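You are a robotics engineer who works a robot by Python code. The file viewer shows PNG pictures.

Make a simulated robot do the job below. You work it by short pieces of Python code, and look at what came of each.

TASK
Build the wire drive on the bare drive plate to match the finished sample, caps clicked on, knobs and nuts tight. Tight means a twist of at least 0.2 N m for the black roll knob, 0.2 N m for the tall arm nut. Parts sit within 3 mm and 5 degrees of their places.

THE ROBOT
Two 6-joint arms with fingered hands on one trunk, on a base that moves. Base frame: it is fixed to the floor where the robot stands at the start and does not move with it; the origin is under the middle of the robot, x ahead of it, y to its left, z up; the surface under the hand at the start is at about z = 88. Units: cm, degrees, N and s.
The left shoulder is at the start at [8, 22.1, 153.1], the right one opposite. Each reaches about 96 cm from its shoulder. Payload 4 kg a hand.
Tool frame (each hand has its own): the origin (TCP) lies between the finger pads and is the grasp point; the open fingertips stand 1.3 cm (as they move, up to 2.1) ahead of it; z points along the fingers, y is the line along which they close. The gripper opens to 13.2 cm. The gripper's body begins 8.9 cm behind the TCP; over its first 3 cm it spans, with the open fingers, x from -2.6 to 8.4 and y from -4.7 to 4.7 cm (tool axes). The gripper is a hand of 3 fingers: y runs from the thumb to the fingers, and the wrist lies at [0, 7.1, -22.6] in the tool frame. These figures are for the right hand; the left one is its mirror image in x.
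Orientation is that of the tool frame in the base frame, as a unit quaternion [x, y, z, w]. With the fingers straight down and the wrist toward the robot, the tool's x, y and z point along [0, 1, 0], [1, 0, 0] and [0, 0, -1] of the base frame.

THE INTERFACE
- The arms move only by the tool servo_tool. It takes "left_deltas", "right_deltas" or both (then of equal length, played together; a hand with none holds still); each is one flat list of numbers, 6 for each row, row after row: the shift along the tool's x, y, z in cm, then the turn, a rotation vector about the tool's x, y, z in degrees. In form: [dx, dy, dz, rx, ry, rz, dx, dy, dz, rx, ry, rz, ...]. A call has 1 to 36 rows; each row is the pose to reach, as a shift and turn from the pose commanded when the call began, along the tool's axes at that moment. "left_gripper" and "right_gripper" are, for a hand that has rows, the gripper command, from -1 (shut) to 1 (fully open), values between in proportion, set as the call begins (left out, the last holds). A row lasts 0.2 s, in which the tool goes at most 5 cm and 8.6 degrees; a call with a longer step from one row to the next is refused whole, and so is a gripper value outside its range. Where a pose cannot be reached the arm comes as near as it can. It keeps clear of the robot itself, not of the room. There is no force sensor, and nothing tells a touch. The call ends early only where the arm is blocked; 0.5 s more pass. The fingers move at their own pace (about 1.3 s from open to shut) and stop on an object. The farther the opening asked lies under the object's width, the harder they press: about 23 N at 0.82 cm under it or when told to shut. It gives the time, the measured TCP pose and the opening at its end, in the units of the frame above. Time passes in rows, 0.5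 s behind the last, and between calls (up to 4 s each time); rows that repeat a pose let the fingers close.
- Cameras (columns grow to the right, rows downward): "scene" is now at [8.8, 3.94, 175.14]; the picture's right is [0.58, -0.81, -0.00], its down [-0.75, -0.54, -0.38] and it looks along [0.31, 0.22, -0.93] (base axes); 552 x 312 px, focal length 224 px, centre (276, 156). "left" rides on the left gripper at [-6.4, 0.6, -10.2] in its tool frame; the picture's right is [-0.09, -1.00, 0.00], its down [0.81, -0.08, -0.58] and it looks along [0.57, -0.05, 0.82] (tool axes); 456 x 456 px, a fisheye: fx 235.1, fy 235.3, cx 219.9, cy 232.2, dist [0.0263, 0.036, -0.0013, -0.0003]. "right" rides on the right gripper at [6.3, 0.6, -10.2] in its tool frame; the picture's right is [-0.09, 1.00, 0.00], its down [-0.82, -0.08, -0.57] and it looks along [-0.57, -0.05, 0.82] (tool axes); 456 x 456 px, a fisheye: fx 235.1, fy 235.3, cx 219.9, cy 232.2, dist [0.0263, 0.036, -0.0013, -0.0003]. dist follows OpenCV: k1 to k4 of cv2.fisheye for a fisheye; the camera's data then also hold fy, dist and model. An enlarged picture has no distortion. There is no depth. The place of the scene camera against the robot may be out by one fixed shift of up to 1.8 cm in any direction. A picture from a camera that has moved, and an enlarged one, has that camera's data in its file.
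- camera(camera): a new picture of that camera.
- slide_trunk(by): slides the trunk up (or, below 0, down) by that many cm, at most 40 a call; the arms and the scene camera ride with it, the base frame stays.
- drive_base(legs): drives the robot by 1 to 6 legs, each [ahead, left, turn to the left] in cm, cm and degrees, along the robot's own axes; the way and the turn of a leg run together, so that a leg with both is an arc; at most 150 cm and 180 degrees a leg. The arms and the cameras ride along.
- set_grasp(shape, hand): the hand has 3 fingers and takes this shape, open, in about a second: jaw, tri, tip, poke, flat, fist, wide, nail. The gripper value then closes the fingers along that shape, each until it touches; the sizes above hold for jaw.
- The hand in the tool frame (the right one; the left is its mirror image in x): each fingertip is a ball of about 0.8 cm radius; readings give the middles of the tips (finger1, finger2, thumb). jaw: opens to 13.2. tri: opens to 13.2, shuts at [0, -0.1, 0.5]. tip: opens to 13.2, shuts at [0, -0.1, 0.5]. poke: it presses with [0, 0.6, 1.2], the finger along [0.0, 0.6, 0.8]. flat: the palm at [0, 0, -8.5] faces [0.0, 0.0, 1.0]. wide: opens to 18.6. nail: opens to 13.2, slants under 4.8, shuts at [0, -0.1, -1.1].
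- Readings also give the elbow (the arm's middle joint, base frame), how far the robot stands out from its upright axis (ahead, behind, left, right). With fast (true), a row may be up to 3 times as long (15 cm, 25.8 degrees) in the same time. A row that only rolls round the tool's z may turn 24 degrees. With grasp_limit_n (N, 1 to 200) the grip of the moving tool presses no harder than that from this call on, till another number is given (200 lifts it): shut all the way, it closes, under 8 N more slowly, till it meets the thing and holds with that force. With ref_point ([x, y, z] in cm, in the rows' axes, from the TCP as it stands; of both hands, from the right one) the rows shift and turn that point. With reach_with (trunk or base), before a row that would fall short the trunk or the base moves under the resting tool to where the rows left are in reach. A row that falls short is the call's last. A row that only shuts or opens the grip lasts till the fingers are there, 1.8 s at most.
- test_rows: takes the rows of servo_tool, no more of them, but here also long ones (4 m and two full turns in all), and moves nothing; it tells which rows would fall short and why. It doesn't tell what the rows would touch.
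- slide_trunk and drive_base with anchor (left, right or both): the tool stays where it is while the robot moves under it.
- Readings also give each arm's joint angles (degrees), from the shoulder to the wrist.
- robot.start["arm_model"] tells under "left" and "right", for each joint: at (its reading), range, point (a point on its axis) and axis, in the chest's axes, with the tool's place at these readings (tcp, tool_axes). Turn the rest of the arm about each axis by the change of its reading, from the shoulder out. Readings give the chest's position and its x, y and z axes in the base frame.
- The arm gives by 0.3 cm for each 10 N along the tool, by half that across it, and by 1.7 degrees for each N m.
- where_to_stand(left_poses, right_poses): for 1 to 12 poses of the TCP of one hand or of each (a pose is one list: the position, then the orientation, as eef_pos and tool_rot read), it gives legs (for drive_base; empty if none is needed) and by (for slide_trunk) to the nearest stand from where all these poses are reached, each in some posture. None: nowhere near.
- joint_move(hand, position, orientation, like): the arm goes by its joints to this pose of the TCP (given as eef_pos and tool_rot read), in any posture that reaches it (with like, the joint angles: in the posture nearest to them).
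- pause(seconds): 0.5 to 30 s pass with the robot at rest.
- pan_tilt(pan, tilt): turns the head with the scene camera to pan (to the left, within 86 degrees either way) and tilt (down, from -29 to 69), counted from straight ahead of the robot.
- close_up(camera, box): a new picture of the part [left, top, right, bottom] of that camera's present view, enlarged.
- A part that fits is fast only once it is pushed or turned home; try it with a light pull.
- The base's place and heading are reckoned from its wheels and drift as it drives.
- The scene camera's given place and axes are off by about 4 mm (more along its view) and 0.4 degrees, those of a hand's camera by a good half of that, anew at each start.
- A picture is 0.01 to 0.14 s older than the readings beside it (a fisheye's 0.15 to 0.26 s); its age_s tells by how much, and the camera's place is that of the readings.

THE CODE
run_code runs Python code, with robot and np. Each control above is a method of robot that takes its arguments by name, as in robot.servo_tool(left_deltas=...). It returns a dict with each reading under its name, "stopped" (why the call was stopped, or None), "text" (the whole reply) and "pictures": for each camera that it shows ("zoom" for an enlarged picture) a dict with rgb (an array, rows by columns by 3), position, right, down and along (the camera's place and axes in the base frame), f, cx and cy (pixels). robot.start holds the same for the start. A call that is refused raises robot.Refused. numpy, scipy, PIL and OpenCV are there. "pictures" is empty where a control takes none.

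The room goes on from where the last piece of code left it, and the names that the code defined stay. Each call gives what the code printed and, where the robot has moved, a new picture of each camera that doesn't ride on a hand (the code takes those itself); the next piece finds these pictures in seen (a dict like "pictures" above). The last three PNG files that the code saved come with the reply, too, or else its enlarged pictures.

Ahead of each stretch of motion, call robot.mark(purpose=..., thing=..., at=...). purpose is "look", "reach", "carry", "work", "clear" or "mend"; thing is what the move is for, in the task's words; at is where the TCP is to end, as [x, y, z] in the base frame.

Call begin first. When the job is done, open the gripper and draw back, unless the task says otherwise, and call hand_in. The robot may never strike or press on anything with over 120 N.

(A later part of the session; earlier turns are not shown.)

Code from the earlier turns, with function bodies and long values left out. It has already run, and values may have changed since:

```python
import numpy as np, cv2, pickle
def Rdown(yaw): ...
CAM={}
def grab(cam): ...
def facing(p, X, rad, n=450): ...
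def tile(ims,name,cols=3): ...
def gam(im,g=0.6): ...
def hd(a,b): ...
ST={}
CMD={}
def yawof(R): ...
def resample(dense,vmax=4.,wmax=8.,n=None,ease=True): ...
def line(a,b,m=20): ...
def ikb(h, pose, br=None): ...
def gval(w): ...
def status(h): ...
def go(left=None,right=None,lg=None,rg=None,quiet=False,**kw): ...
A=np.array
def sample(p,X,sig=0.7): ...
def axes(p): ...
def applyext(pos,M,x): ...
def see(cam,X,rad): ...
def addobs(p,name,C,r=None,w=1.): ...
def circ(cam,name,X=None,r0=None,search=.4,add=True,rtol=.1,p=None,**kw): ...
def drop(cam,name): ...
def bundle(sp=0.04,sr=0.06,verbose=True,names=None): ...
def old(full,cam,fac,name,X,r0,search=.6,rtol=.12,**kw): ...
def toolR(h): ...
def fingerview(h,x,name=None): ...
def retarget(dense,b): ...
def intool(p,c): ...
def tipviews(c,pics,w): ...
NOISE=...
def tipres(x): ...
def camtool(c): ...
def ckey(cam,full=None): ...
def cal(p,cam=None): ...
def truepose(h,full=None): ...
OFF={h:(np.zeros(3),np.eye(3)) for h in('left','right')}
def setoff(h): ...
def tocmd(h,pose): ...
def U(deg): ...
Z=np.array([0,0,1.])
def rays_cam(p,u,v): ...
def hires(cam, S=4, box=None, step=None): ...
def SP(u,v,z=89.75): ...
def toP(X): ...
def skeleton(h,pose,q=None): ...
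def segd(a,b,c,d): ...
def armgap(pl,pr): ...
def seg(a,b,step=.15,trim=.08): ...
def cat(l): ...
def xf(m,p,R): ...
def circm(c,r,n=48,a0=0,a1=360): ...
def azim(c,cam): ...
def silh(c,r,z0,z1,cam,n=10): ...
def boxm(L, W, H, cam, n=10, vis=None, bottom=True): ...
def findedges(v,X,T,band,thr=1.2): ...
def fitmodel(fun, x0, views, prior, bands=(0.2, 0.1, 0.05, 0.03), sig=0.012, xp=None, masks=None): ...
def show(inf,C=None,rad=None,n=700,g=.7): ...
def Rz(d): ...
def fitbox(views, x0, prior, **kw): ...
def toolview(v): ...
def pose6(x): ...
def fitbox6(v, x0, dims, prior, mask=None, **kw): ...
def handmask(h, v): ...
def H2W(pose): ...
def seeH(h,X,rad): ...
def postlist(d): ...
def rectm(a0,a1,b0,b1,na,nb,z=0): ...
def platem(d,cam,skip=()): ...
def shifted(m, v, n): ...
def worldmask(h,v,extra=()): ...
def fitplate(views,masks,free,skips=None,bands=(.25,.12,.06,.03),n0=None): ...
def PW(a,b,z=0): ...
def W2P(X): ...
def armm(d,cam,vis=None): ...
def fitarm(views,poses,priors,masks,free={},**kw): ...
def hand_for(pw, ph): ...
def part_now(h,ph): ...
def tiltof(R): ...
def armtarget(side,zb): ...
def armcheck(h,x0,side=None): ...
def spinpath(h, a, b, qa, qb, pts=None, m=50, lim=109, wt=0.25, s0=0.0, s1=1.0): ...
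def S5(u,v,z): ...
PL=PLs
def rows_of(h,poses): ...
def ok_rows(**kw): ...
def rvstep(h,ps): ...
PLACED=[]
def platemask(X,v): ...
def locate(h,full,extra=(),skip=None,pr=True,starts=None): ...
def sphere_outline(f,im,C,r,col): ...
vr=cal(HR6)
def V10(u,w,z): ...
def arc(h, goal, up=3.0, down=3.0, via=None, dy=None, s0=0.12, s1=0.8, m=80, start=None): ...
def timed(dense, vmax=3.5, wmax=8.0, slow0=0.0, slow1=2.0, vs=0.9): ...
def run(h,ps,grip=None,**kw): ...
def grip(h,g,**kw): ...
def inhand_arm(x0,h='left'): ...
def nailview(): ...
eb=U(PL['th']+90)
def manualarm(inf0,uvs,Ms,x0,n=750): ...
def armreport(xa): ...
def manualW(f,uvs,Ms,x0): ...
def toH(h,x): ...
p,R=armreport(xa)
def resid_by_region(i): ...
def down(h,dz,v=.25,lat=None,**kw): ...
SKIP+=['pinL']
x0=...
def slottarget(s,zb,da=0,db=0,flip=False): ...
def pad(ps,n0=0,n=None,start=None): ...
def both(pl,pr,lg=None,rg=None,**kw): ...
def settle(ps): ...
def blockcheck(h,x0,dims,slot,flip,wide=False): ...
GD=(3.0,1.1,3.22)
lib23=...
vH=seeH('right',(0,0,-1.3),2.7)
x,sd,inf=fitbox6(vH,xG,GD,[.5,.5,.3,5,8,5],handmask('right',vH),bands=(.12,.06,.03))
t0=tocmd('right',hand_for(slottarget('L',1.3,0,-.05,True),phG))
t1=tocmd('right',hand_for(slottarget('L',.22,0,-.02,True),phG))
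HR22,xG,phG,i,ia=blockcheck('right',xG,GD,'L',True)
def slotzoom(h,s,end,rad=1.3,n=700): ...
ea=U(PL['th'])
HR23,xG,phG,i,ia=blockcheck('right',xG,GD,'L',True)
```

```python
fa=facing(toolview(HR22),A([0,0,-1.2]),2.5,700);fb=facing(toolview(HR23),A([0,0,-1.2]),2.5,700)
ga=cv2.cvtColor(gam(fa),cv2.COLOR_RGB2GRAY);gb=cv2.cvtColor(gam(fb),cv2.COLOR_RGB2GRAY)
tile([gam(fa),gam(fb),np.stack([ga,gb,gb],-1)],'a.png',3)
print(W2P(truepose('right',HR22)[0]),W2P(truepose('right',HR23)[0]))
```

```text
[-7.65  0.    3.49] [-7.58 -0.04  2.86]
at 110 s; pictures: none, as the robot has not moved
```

View /workdir/runs/start0/a.png

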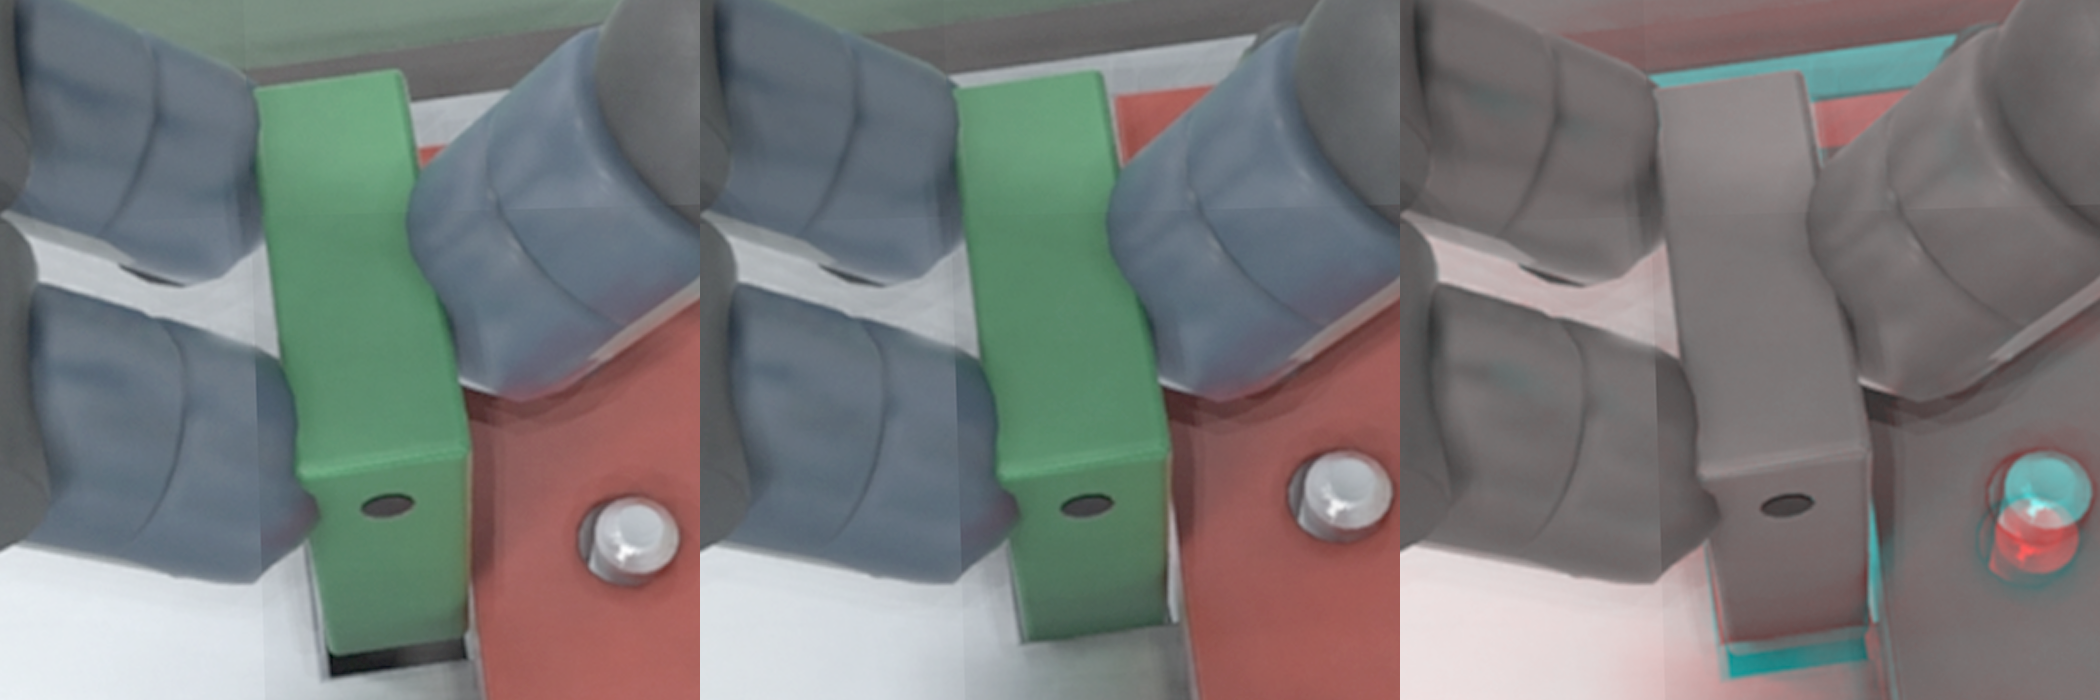

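```python
r=down('right',.5,v=.25,lat=-.02*ea)
robot.mark(purpose='clear',thing='green guide',at=list(np.round(CMD['right'][0]+Z*4,1)))
r=go(right=[CMD['right']]*2,rg=gval(2.0));print(ST['right_fingertips'])
```

```text
right t 111.5 pos [32.98 11.78 92.04] yaw 202.0 err [-0.15 -0.11  0.31] rot err [ 0.19 -0.11  0.07] w 0.79 q [-58, -2, 0, 97, -22, -66, -140] chest z 153.13
   rows 3 tips [[1.2, 1.14, 0.48], [-1.16, 1.1, 0.51], [-0.04, -1.07, 0.29]]
right t 113.2 pos [32.98 11.75 92.05] yaw 201.9 err [-0.15 -0.14  0.32] rot err [ 0.12 -0.21 -0.02] w 2.13 q [-58, -2, 0, 97, -22, -66, -140] chest z 153.1
[[1.2, 1.82, 0.47], [-1.19, 1.81, 0.51], [0.02, -1.84, 0.34]]
at 113 s; pictures: scene
```

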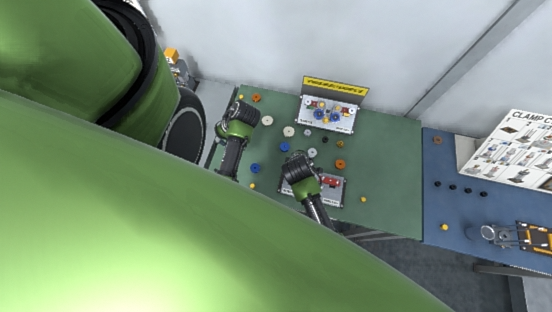

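```python
HR24=hires('right');i=locate('right',HR24,[((-1.6,-.7,-3.6),(1.6,.7,0))]);setoff('right')
v=see('right',PW(-7.6,0,1.5),2.7)
def topfit(v,C,dims,head,mask,bands=(.3,.15,.08,.04,.03),hvis=1.5):
    vis=boxm(*dims,Rz(head).T@(v['position']-C))[1];m=boxm(dims[0],dims[1],hvis,None,14,vis,bottom=False)[0]
    return fitmodel(lambda x,k:xf(m,*pose6(x)),[*C,head,0,0],[v],[.03,.03,.5,1,.7,.7],masks=[mask],bands=bands)
x,sd,inf=topfit(v,PW(-7.6,0,2.2),GD,PL['th'],worldmask('right',v));print(W2P(x[:3]),x[3:],sd)
tile([show(inf[0],n=600,rad=2.8)],'a.png')
```

```text
right cam err [ 0.07 -0.06  0.01 -0.25  0.05 -0.02] sd [0.02 0.02 0.01 0.07 0.07 0.05] n 204 200 inl 0.91
right true-cmd [-0.2  -0.1   0.37] [-0.14 -0.16 -0.1 ]
[-7.59  0.05  2.29] [291.34  -0.43   0.38] [0.01 0.02 0.04 0.26 0.43 0.44]
at 113 s; pictures: a.png
```

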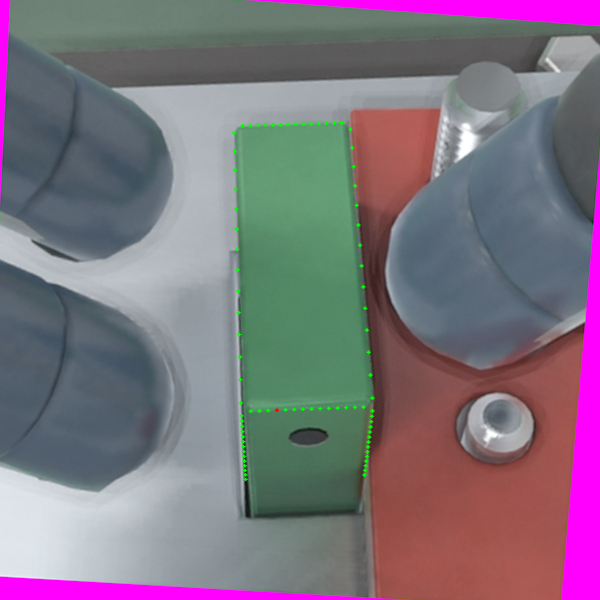

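```python
PLACED.append(((-9.2,-.65,-.05),(-6.0,.65,2.3)));SKIP+=['L']
grab('left');setoff('left');v=see('left',(28.45,37.9,89.6),2.6)
BD=(2.4,1.1,3.22)
x,sd,inf=fitbox([v],[28.45,37.9,87.85,32.8,*BD],[.5,.5,.2,5,0,0,0],bands=(.4,.2,.1,.05,.03));print(x,sd);xb=x
tile([show(inf[0],n=500),CAM['left']],'a.png')
tl=(PW(7.6,0,2.6),Rdown(201.8))
for pr_ in [(A([48,-16,97]),Rdown(178)),(A([47,-19,97]),Rdown(172)),(A([50,-18,97]),Rdown(175))]: print(pr_[0],armgap(tl,pr_),ikb('right',pr_))
```

```text
left true-cmd [-0.19  0.08  0.24] [-0.    0.12 -0.34]
[28.46 38.35 87.97 31.59  2.4   1.1   3.22] [0.02 0.01 0.05 0.32 0.   0.   0.  ]
[ 48 -16  97] (np.float64(3.2), 3, 2) [ -10.8    -6.16    0.    110.15   -9.05  -65.15 -166.33]
[ 47 -19  97] (np.float64(4.9), 3, 2) [  -7.19   -8.11    0.    112.05  -10.7   -65.5  -163.8 ]
[ 50 -18  97] (np.float64(4.6), 3, 2) [  -7.61   -3.53    0.    107.46   -8.93  -65.06 -166.52]
at 113 s; pictures: a.png
```

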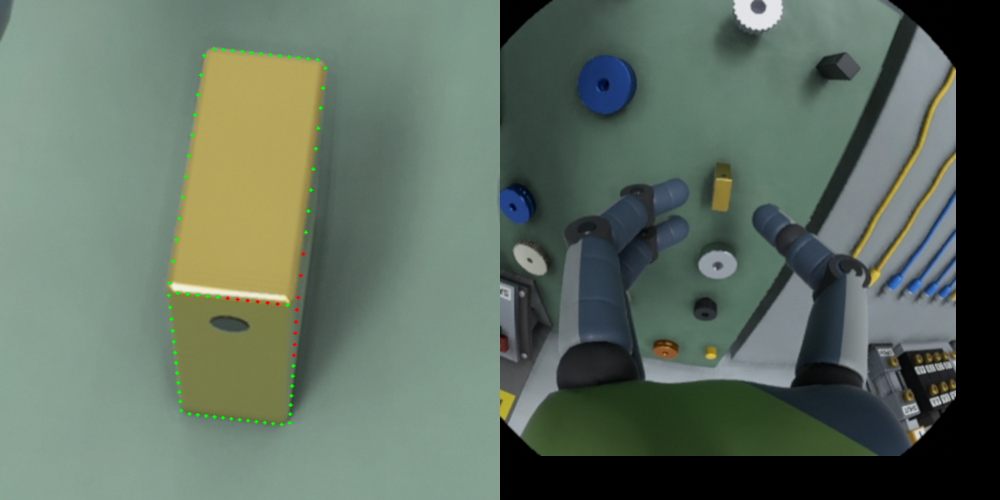

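```python
gl=tocmd('left',hand_for((A([xb[0],xb[1],xb[2]+3.22]),Rz(xb[3])),pose6([0,-.05,.1,0,0,0])));print(gl[0],yawof(gl[1]))
pl=settle(timed(line(CMD['left'],gl),vmax=1,slow1=1,vs=.5))
pr=timed(arc('right',(A([44,-22,97]),Rdown(170)),up=5,down=0),slow0=1,slow1=0,vs=1.)
robot.mark(purpose='reach',thing='brass guide (the right hand clears the green guide)',at=list(np.round(gl[0],1)))
r=both(pl,pr,lg=gval(2.1))
r=go(left=[gl]*2,right=[CMD['right']]*2,lg=-1,rg=gval(8),grasp_limit_n=15);print(ST['left_fingertips'])
```

```text
[28.62 38.31 90.85] 121.93343620392316
rows 25 gap 8.8 margins -22 6
left hand would fall short: row 4, 5, 6, 7, 8, 9, 10, 11, 12, 13, 14, 15, 16, 17, 18, 19, 20, 21, 22, 23, 24, 25 (row 4: joint 5 at its end (1 is at the shoulder); short by 0.2 cm and 8.0 degrees; another posture of the arm reaches the last pose; with reach_with the robot looks for a place from which the rows are in reach)
left fingertips at the last pose, as now bent (base frame): [[28.3, 41.0, 90.5], [26.3, 39.7, 90.5], [30.0, 35.9, 90.6]]
right fingertips at the last pose, as now bent (base frame): [[41.8, -22.9, 96.6], [42.2, -20.6, 96.6], [45.6, -22.4, 96.7]]
Traceback (most recent call last):
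  File "code121", line 6, in <module>
    r=both(pl,pr,lg=gval(2.1))
RuntimeError: not in reach
at 113 s; pictures: scene
```

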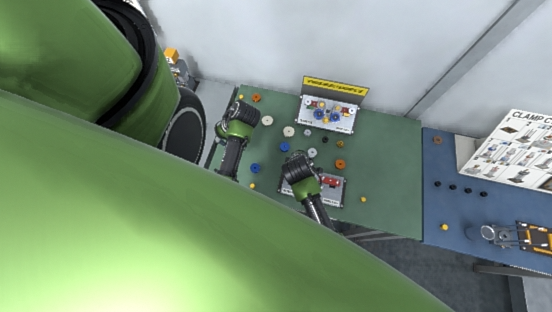

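```python
def inhand_box(h,x0,dims):
    grab(h);vH=seeH(h,(0,0,-1.3),2.7)
    x,sd,inf=fitbox6(vH,x0,dims,[.5,.5,.1,5,8,5],handmask(h,vH),bands=(.3,.2,.1,.05,.03));print('in hand',x,sd);return x,inf[0]
xb,ia=inhand_box('left',[0,-.05,.1,0,0,0],BD);tile([show(ia,n=600,rad=2.8)],'a.png')
```

```text
in hand [-0.12 -0.07  0.11  0.43  0.28  0.  ] [0.09 0.03 0.09 1.38 0.39 1.13]
at 113 s; pictures: a.png
```

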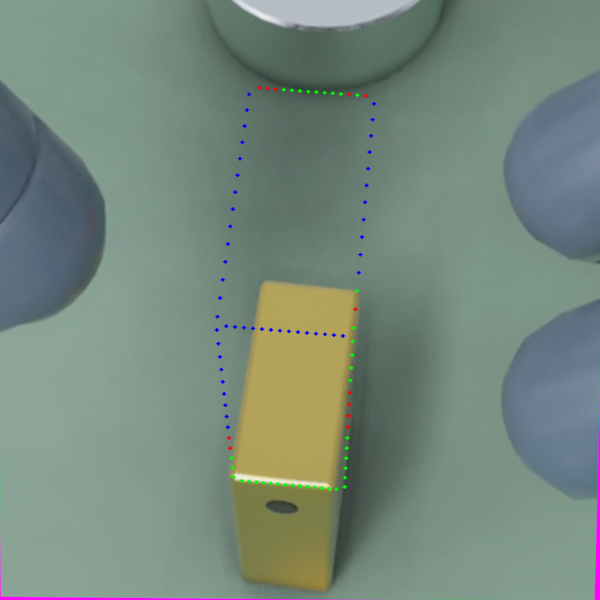

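```python
gl=tocmd('left',hand_for((A([28.46,38.35,87.97+3.22]),Rz(211.6)),pose6([0,-.05,.1,0,0,0])));print(gl[0],yawof(gl[1]))
pl=settle(timed(line(CMD['left'],gl),vmax=1,slow1=1,vs=.5))
pr=timed(arc('right',(A([44,-22,97]),Rdown(170)),up=5,down=0),slow0=1,slow1=0,vs=1.3,vmax=4.2);print(len(pr))
robot.mark(purpose='reach',thing='brass guide (the right hand clears the green guide)',at=list(np.round(gl[0],1)))
r=both(pl,pr,lg=gval(2.1))
r=go(left=[gl]*2,right=[CMD['right']]*2,lg=-1,rg=gval(8),grasp_limit_n=15);print(ST['left_fingertips'])
xb,ia=inhand_box('left',[0,-.05,.1,0,0,0],BD);tile([show(ia,n=600,rad=2.8)],'a.png')
```

```text
[28.68 38.22 90.85] 301.93950713590175
13
rows 13 gap 8.6 margins 13 6
left t 116.9 pos [28.65 38.13 90.98] yaw 301.9 err [-0.03 -0.09  0.13] rot err [ 0.08  0.26 -0.  ] w 1.96 q [22, -18, 0, 110, -40, -98, -84] chest z 153.14
right t 116.9 pos [ 43.77 -22.15  97.06] yaw 170.2 err [-0.23 -0.15  0.06] rot err [-0.16  0.01  0.18] w 2.02 q [-3, -14, 0, 117, -9, -64, -166] chest z 153.14
left t 118.4 pos [28.64 38.13 90.96] yaw 301.9 err [-0.04 -0.09  0.11] rot err [ 0.08  0.26 -0.  ] w 0.65 q [22, -18, 0, 110, -40, -98, -84] chest z 153.14
right t 118.4 pos [ 43.74 -22.11  97.03] yaw 170.2 err [-0.26 -0.11  0.03] rot err [-0.16  0.01  0.18] w 8.01 q [-3, -14, 0, 117, -9, -64, -166] chest z 153.14
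[[-1.15, 1.07, 0.49], [1.18, 1.06, 0.47], [0.02, -1.1, 0.43]]
in hand [ 0.01  0.05  0.15 -1.39 -4.09 -0.63] [0.02 0.01 0.04 0.44 0.3  0.23]
at 118 s; pictures: scene, a.png
```

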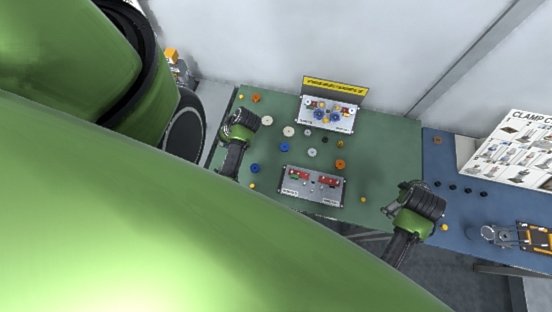

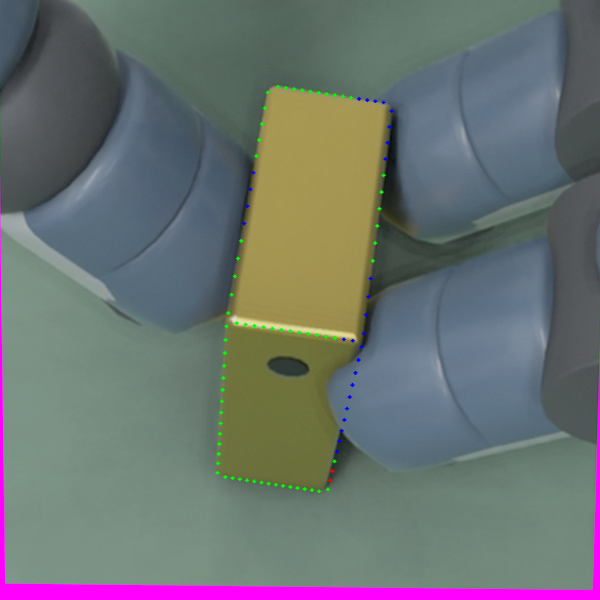

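```python
OFF['left']=(A([.08,-.15,.2]),np.eye(3));phB=pose6(xb)
g=tocmd('left',hand_for(slottarget('R',1.6,0,-.15,True),phB));print(g[0],yawof(g[1]))
ps=settle(timed(arc('left',g,up=4.5,down=3.6,via=[A([33,16,98.2])]),vmax=4,slow0=.3,slow1=.5,vs=.9))
robot.mark(purpose='carry',thing='brass guide',at=list(np.round(g[0]-Z*2.2,1)))
print(len(ps),armgap(g,CMD['right']))
r=run('left',ps)
HL25,xb,phB,i,ia=blockcheck('left',xb,BD,'R',True,True)
tile([show(i,n=700),show(ia,n=700,rad=3)],'a.png',2)
```

```text
[38.44 -2.14 94.04] 203.12587682262702
20 (np.float64(6.4), 8, 8)
left t 123.3 pos [38.46 -2.24 94.22] yaw 203.3 err [ 0.02 -0.1   0.18] rot err [0.18 0.29 0.19] w 0.73 q [-46, -3, 0, 102, -33, -85, -112] chest z 153.1
   rows 20 tips [[-1.15, 1.07, 0.49], [1.18, 1.06, 0.47], [0.04, -1.11, 0.23]]
left cam err [-0.05  0.1   0.16 -0.08  0.13 -0.01] sd [0.02 0.02 0.01 0.08 0.07 0.04] n 214 214 inl 0.79
left true-cmd [ 0.07 -0.12  0.21] [-0.06  0.28  0.07]
in hand [-0.06  0.01  0.1  -1.6  -3.81 -0.71] 
bottom [ 0.03 -0.15  1.54] top [ 0.04 -0.12  4.76] yaw err -0.14
at 123 s; pictures: scene, a.png
```

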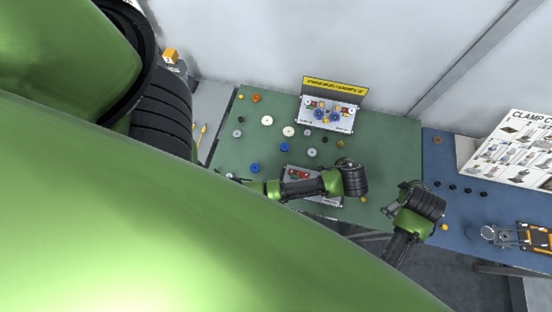

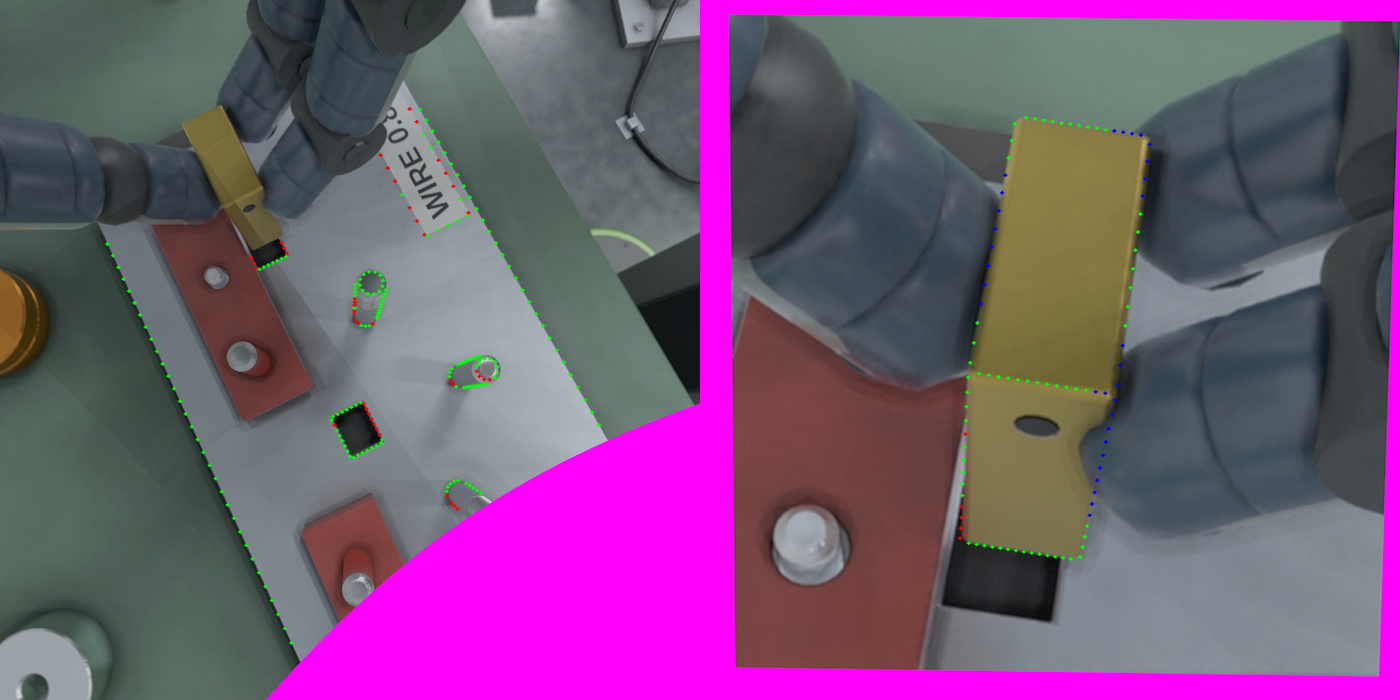

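```python
t0=tocmd('left',hand_for(slottarget('R',1.3,0,-.05,True),phB));t1=tocmd('left',hand_for(slottarget('R',.15,0,-.02,True),phB))
r=run('left',settle([t0]+resample(line(t0,t1),vmax=.4,ease=False)))
HL26,xb,phB,i,ia=blockcheck('left',xb,BD,'R',True)
grab('right');X=PW(8.5,0,.8);sv=facing(see('right',X,2.2),X,2,600)
tile([show(ia,n=600,rad=3),gam(slotzoom('left','R',-1,n=600)),gam(sv)],'a.png',3)
```

```text
left t 124.5 pos [38.53 -2.17 92.79] yaw 203.3 err [ 0.02 -0.1   0.15] rot err [-0.08  0.    0.08] w 0.73 q [-46, -3, 0, 100, -34, -83, -110] chest z 153.1
   rows 6 tips [[-1.15, 1.07, 0.49], [1.18, 1.06, 0.47], [0.04, -1.11, 0.23]]
left cam err [-0.13  0.04  0.1  -0.01  0.13 -0.04] sd [0.02 0.02 0.01 0.08 0.07 0.05] n 193 186 inl 0.85
left true-cmd [0.12 0.   0.3 ] [-0.24  0.15 -0.04]
in hand [-0.08  0.01  0.06 -1.62 -3.48 -0.77] 
bottom [-0.07  0.06  0.18] top [-0.07  0.07  3.4 ] yaw err -0.14
at 125 s; pictures: scene, a.png
```

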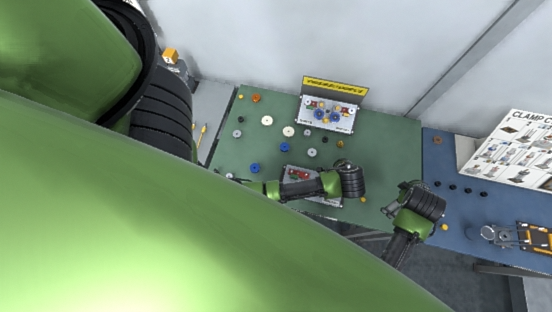

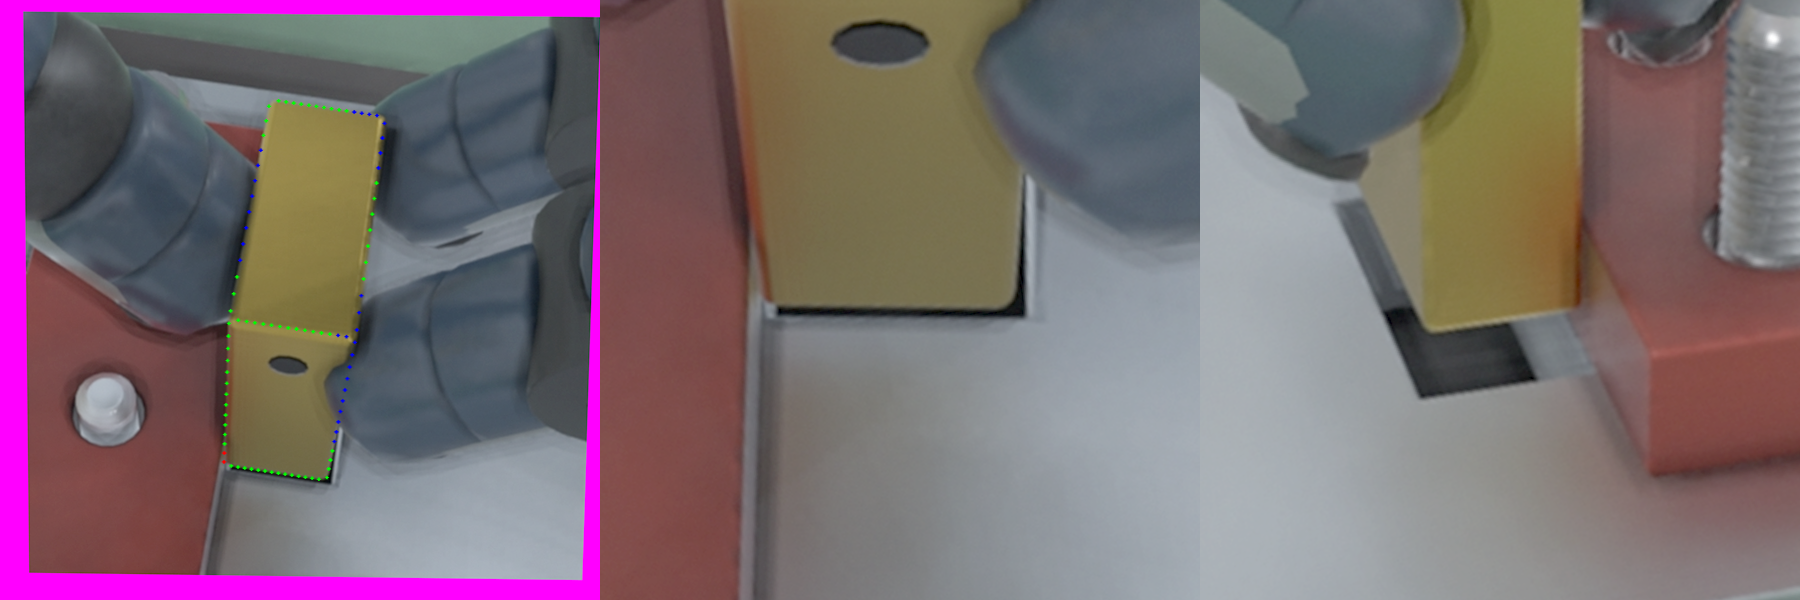

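```python
HR26=hires('right',box=[150,230,378,382],step=76)
def lefthide(X,v):
    # hides what lies behind the left hand
    p,R=H2W(truepose('left'));vv=dict(position=(v['position']-p)@R);return handmask('left',vv)((X-p)@R)
i2=locate('right',HR26,[],mask=lefthide)
vr=see('right',PW(7.6,0,1.6),2.6);vl=see('left',PW(7.6,0,1.8),2.7)
p,R=part_now('left',phB);x0=np.r_[p,hd(p,p+R[:,0]),0,0,BD]
vis=[boxm(*BD,R.T@(v['position']-p))[1] for v in(vl,vr)]
x,sd,inf=fitmodel(lambda x,k:xf(boxm(*x[6:9],None,14,vis[k])[0],*pose6(x[:6])),x0,[vl,vr],[.3,.3,.3,2,2,2,.1,.05,.15],masks=[worldmask('left',vl),lambda X:lefthide(X,vr)&platemask(X,vr)],bands=(.3,.2,.1,.05,.03))
p,R=pose6(x[:6]);print(W2P(p),W2P(p-R[:,2]*x[8]),x[3:],sd)
tile([show(i2,n=600),show(inf[0],n=600,rad=2.6),show(inf[1],n=600,rad=2.6)],'a.png',3)
```

```text
Traceback (most recent call last):
  File "code126", line 6, in <module>
    i2=locate('right',HR26,[],mask=lefthide)
TypeError: locate() got an unexpected keyword argument 'mask'
at 125 s; pictures: 740_zoom.png, 741_zoom.png, 742_zoom.png
```

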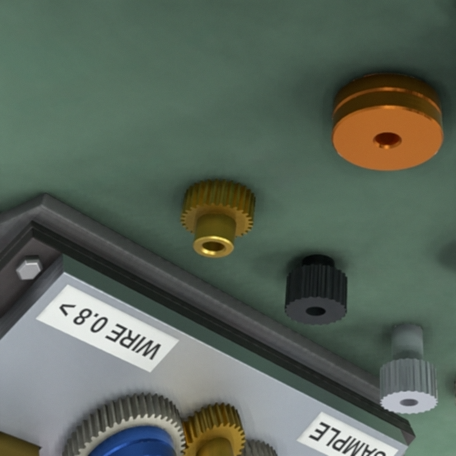

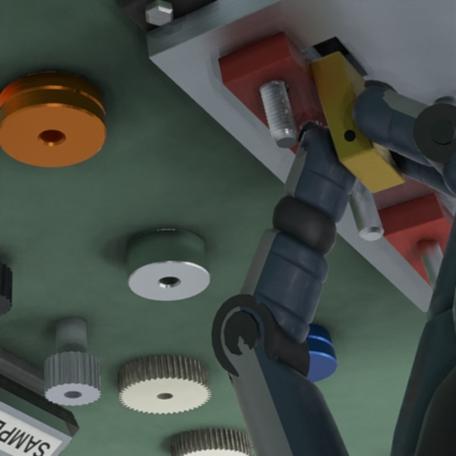

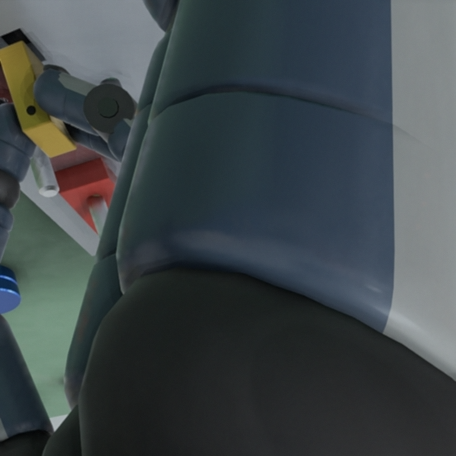

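```python
lib20=open('lib20.py').read()
lib20=lib20.replace("LASTN={}\nPLACED=[]","if 'PLACED' not in globals(): LASTN={};PLACED=[];SKIP=[]").replace("SKIP=[]\n","SKIP=[]\n",1)
lib20=lib20.rstrip()
if lib20.endswith('SKIP=[]'): lib20=lib20[:-7]
lib20=lib20.replace("pr=True,starts=None):","pr=True,starts=None,mask=None):").replace("keep=m(M[0])&platemask(M[0],v);","keep=m(M[0])&platemask(M[0],v)&(True if mask is None else mask(M[0],v));")
open('lib20.py','w').write(lib20);exec(lib20);print(len(PLACED),SKIP)
def lefthide(X,v):
    p,R=H2W(truepose('left'));vv=dict(position=(v['position']-p)@R);return handmask('left',vv)((X-p)@R)
i2=locate('right',HR26,[],mask=lefthide)
vr=see('right',PW(7.6,0,1.6),2.6);vl=see('left',PW(7.6,0,1.8),2.7)
p,R=part_now('left',phB);x0=np.r_[p,hd(p,p+R[:,0]),0,0,BD]
vis=[boxm(*BD,R.T@(v['position']-p))[1] for v in(vl,vr)]
x,sd,inf=fitmodel(lambda x,k:xf(boxm(*x[6:9],None,14,vis[k])[0],*pose6(x[:6])),x0,[vl,vr],[.3,.3,.3,2,2,2,.1,.05,.15],masks=[worldmask('left',vl),lambda X:lefthide(X,vr)&platemask(X,vr)],bands=(.3,.2,.1,.05,.03))
p,R=pose6(x[:6]);print(W2P(p),W2P(p-R[:,2]*x[8]),x[3:],sd)
tile([show(i2,n=600,C=PW(8,0,1),rad=6),show(inf[0],n=600,rad=2.6),show(inf[1],n=600,rad=2.6)],'a.png',3)
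```

```text
3 ['pinR', 'pinL', 'L']
right cam err [ 0.06  0.06 -0.26 -0.15  0.05  0.  ] sd [0.06 0.06 0.07 0.12 0.12 0.09] n 109 101 inl 0.85
[7.46 0.05 3.57] [ 7.65 -0.03 -0.05] [110.83  -3.27   0.05   2.38   1.09   3.63] [0.01 0.01 0.01 0.24 0.15 0.17 0.01 0.01 0.01]
at 125 s; pictures: a.png
```

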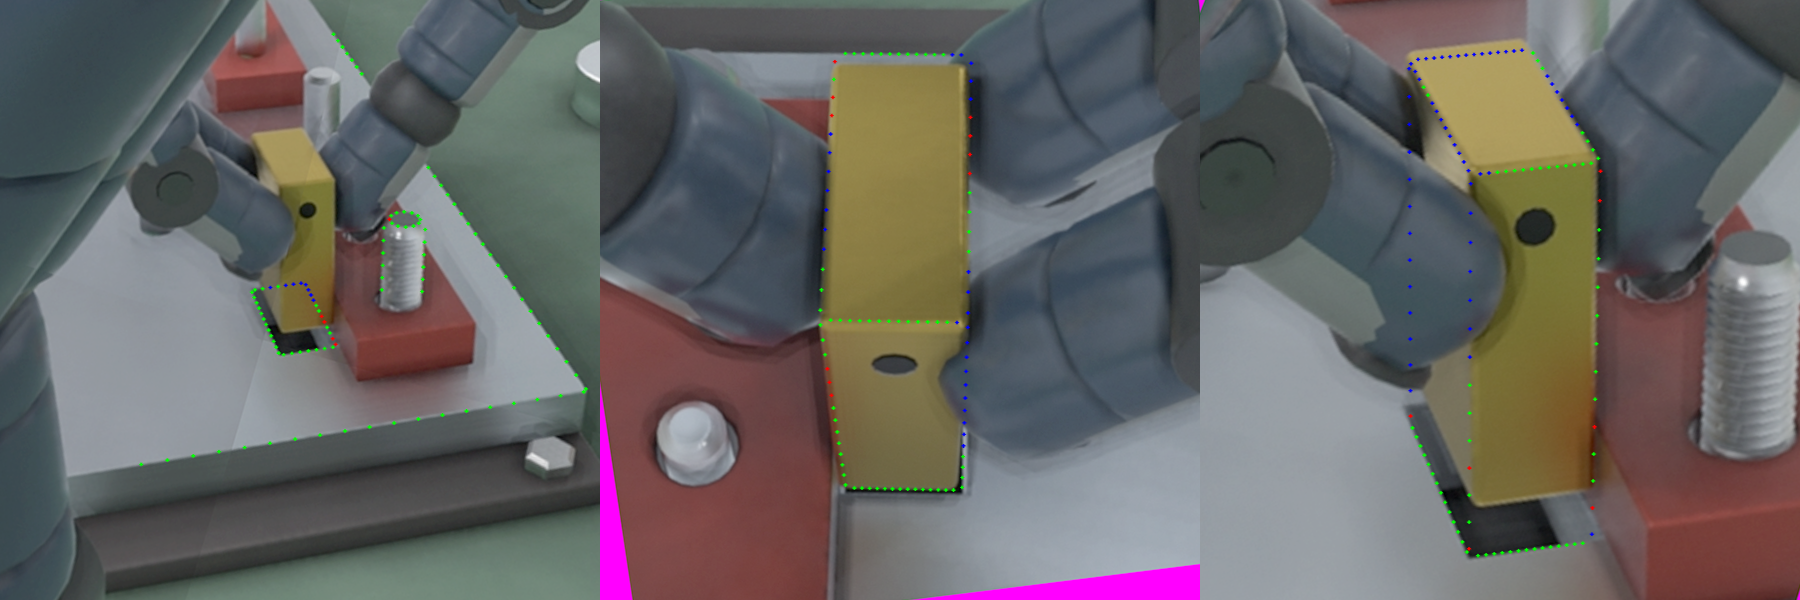

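```python
x0=np.r_[PW(7.6-.15,.06,3.62),111.6,0,0,BD]
x,sd,inf=fitmodel(lambda x,k:xf(boxm(*x[6:9],None,14,vis[k])[0],*pose6(x[:6])),x0,[vl,vr],[.3,.3,.3,2,2,2,.1,.05,.15],masks=[worldmask('left',vl),lambda X:platemask(X,vr)],bands=(.08,.06,.04,.03))
p,R=pose6(x[:6]);print(W2P(p),W2P(p-R[:,2]*x[8]),x[3:],sd)
print('in hand',toH('left',x[:6]))
tile([show(inf[0],n=700,rad=2.6),show(inf[1],n=700,rad=2.6)],'a.png',3)
```

```text
[7.43 0.04 3.61] [7.47 0.04 0.39] [110.65  -0.77  -0.31   2.42   1.08   3.22] [0.01 0.01 0.01 0.2  0.18 0.17 0.01 0.01 0.01]
in hand [ 0.01  0.05  0.27 -2.61 -3.75 -0.08]
at 125 s; pictures: a.png
```

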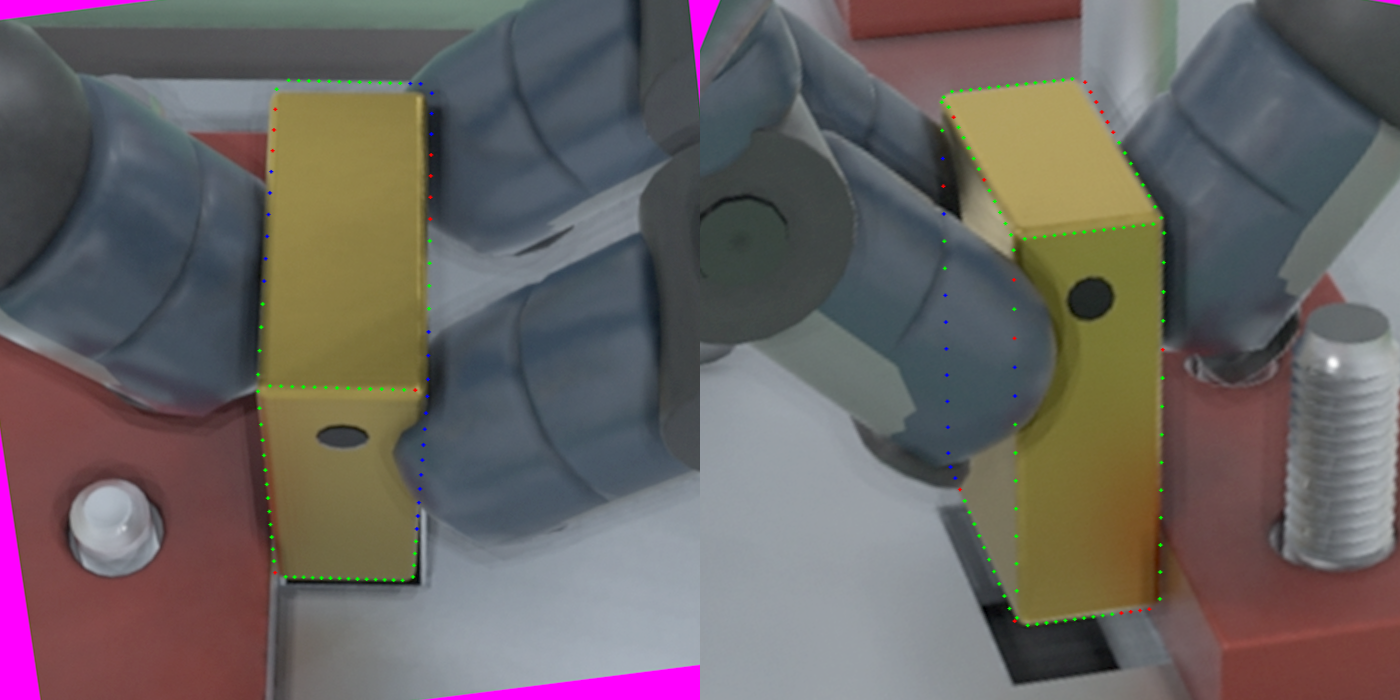

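```python
p0,R0=CMD['left'];g=(p0+ea*.125-eb*.04-Z*.22,R0)
r=run('left',[g,g,g])
grab('left');grab('right');NOISE[ckey('left')]=NOISE[ckey('left',HL26)];NOISE[ckey('right')]=NOISE[ckey('right',HR26)]
X=PW(8.5,0,.8);sv=facing(see('right',X,2.2),X,2,600)
tile([gam(slotzoom('left','R',-1,n=600)),gam(sv)],'a.png',3)
```

```text
left t 125.2 pos [38.65 -2.33 92.57] yaw 203.3 err [ 0.13 -0.13  0.15] rot err [-0.08  0.    0.08] w 0.75 q [-46, -3, 0, 99, -34, -83, -110] chest z 153.1
   rows 3 tips [[-1.2, 1.01, 0.54], [1.18, 1.06, 0.47], [0.0, -1.08, 0.34]]
at 125 s; pictures: scene, a.png
```

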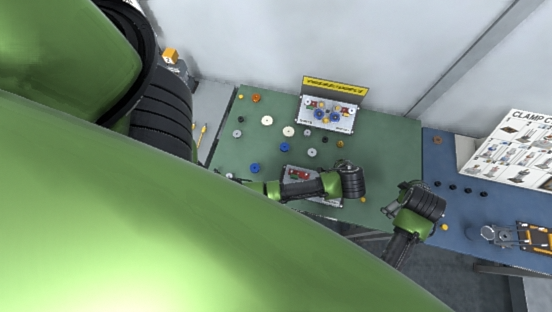

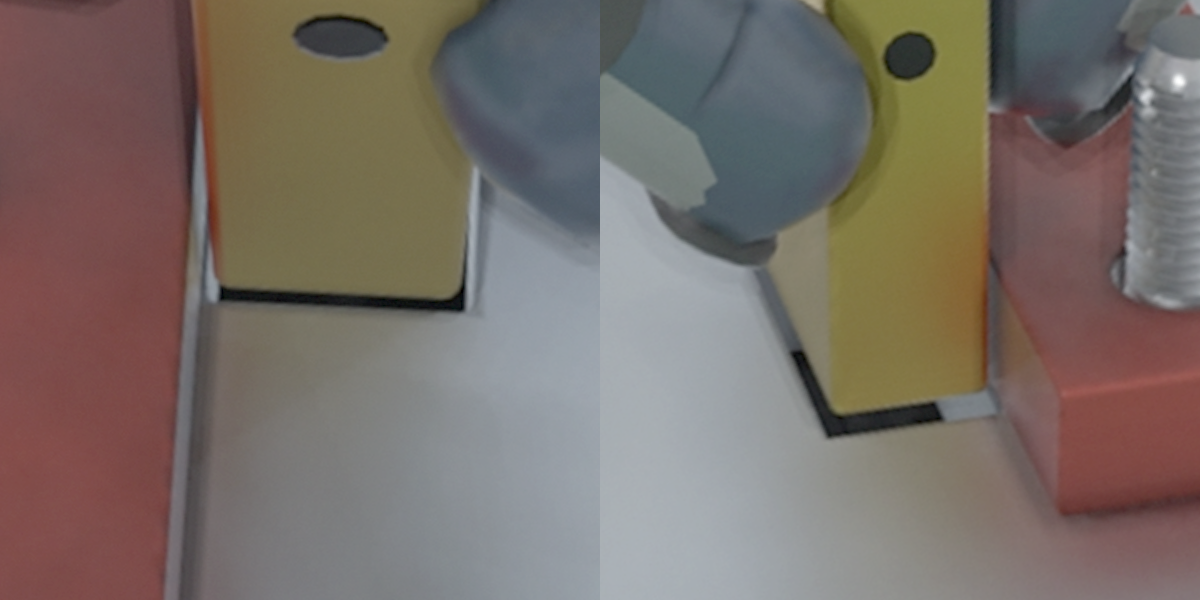

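```python
p0,R0=CMD['left'];p1=p0+ea*.025-eb*.01
r=run('left',[(p1-Z*z,R0) for z in(.08,.25,.45,.7,.7)])
grab('left');grab('right');NOISE[ckey('left')]=NOISE[ckey('left',HL26)];NOISE[ckey('right')]=NOISE[ckey('right',HR26)]
X=PW(8.5,0,1.2);sv=facing(see('right',X,2.4),X,2.2,600)
tile([gam(slotzoom('left','R',-1,n=600)),gam(sv)],'a.png',3)
```

```text
left t 126.3 pos [38.76 -2.26 92.  ] yaw 203.3 err [ 0.24 -0.04  0.28] rot err [-0.15 -0.09  0.08] w 0.77 q [-46, -3, 0, 98, -34, -82, -109] chest z 153.11
   rows 5 tips [[-1.2, 1.08, 0.49], [1.18, 1.06, 0.47], [0.0, -1.03, 0.24]]
at 126 s; pictures: scene, a.png
```

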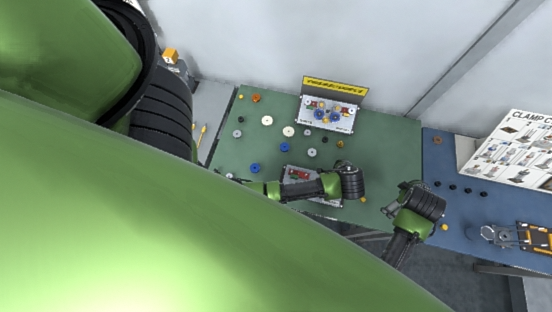

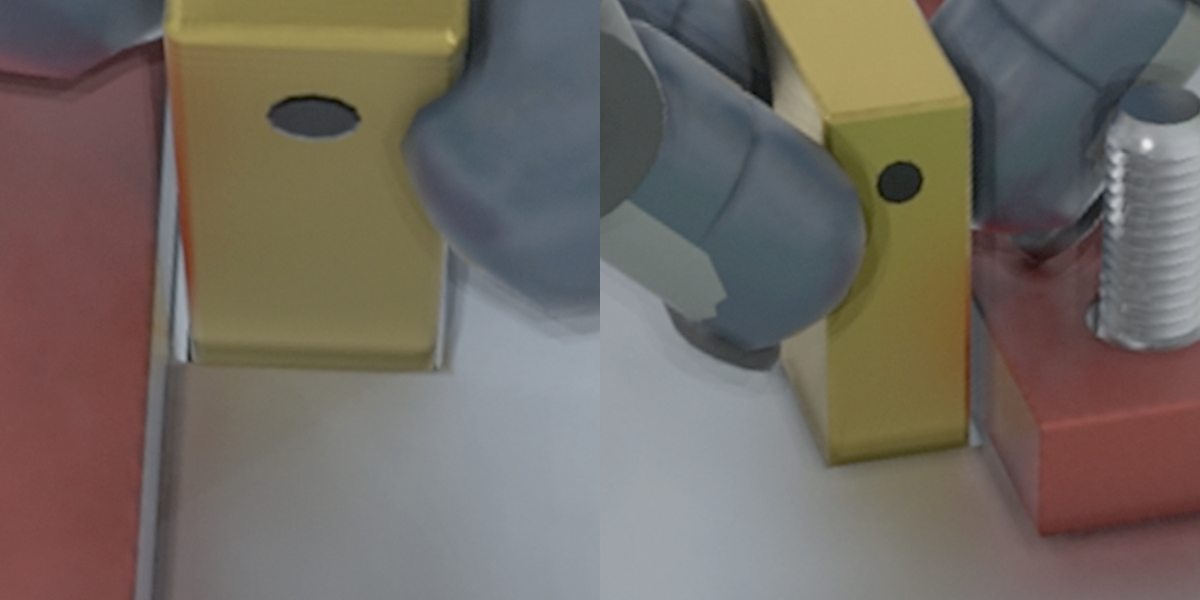

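```python
import datetime,inspect,glob
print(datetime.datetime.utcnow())
print(status() if 'status' in globals() else None)
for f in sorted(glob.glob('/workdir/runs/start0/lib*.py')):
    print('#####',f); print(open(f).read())
```

```text
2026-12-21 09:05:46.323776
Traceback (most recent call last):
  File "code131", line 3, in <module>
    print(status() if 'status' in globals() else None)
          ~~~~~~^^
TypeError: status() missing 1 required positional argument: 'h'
at 126 s; pictures: none, as the robot has not moved
```

```python
import os
fs=sorted(glob.glob('/workdir/runs/start0/lib*.py'),key=lambda f:os.path.getmtime(f))
for f in fs: print(f,os.path.getsize(f))
print(os.getcwd())
```

```text
/workdir/runs/start0/lib.py 1867
/workdir/runs/start0/lib2.py 1506
/workdir/runs/start0/lib3.py 881
/workdir/runs/start0/lib4.py 1702
/workdir/runs/start0/lib5.py 4240
/workdir/runs/start0/lib6.py 1100
/workdir/runs/start0/lib7.py 417
/workdir/runs/start0/lib8.py 5036
/workdir/runs/start0/lib9.py 3182
/workdir/runs/start0/lib10.py 1016
/workdir/runs/start0/lib11.py 1858
/workdir/runs/start0/lib12.py 741
/workdir/runs/start0/lib13.py 4658
/workdir/runs/start0/lib15.py 2771
/workdir/runs/start0/lib16.py 988
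/workdir/runs/start0/lib17.py 967
/workdir/runs/start0/lib18.py 1011
/workdir/runs/start0/lib19.py 765
/workdir/runs/start0/lib21.py 2448
/workdir/runs/start0/lib14.py 1407
/workdir/runs/start0/lib22.py 794
/workdir/runs/start0/lib23.py 662
/workdir/runs/start0/lib20.py 1452
/workdir/runs/start0
at 126 s; pictures: none, as the robot has not moved
```

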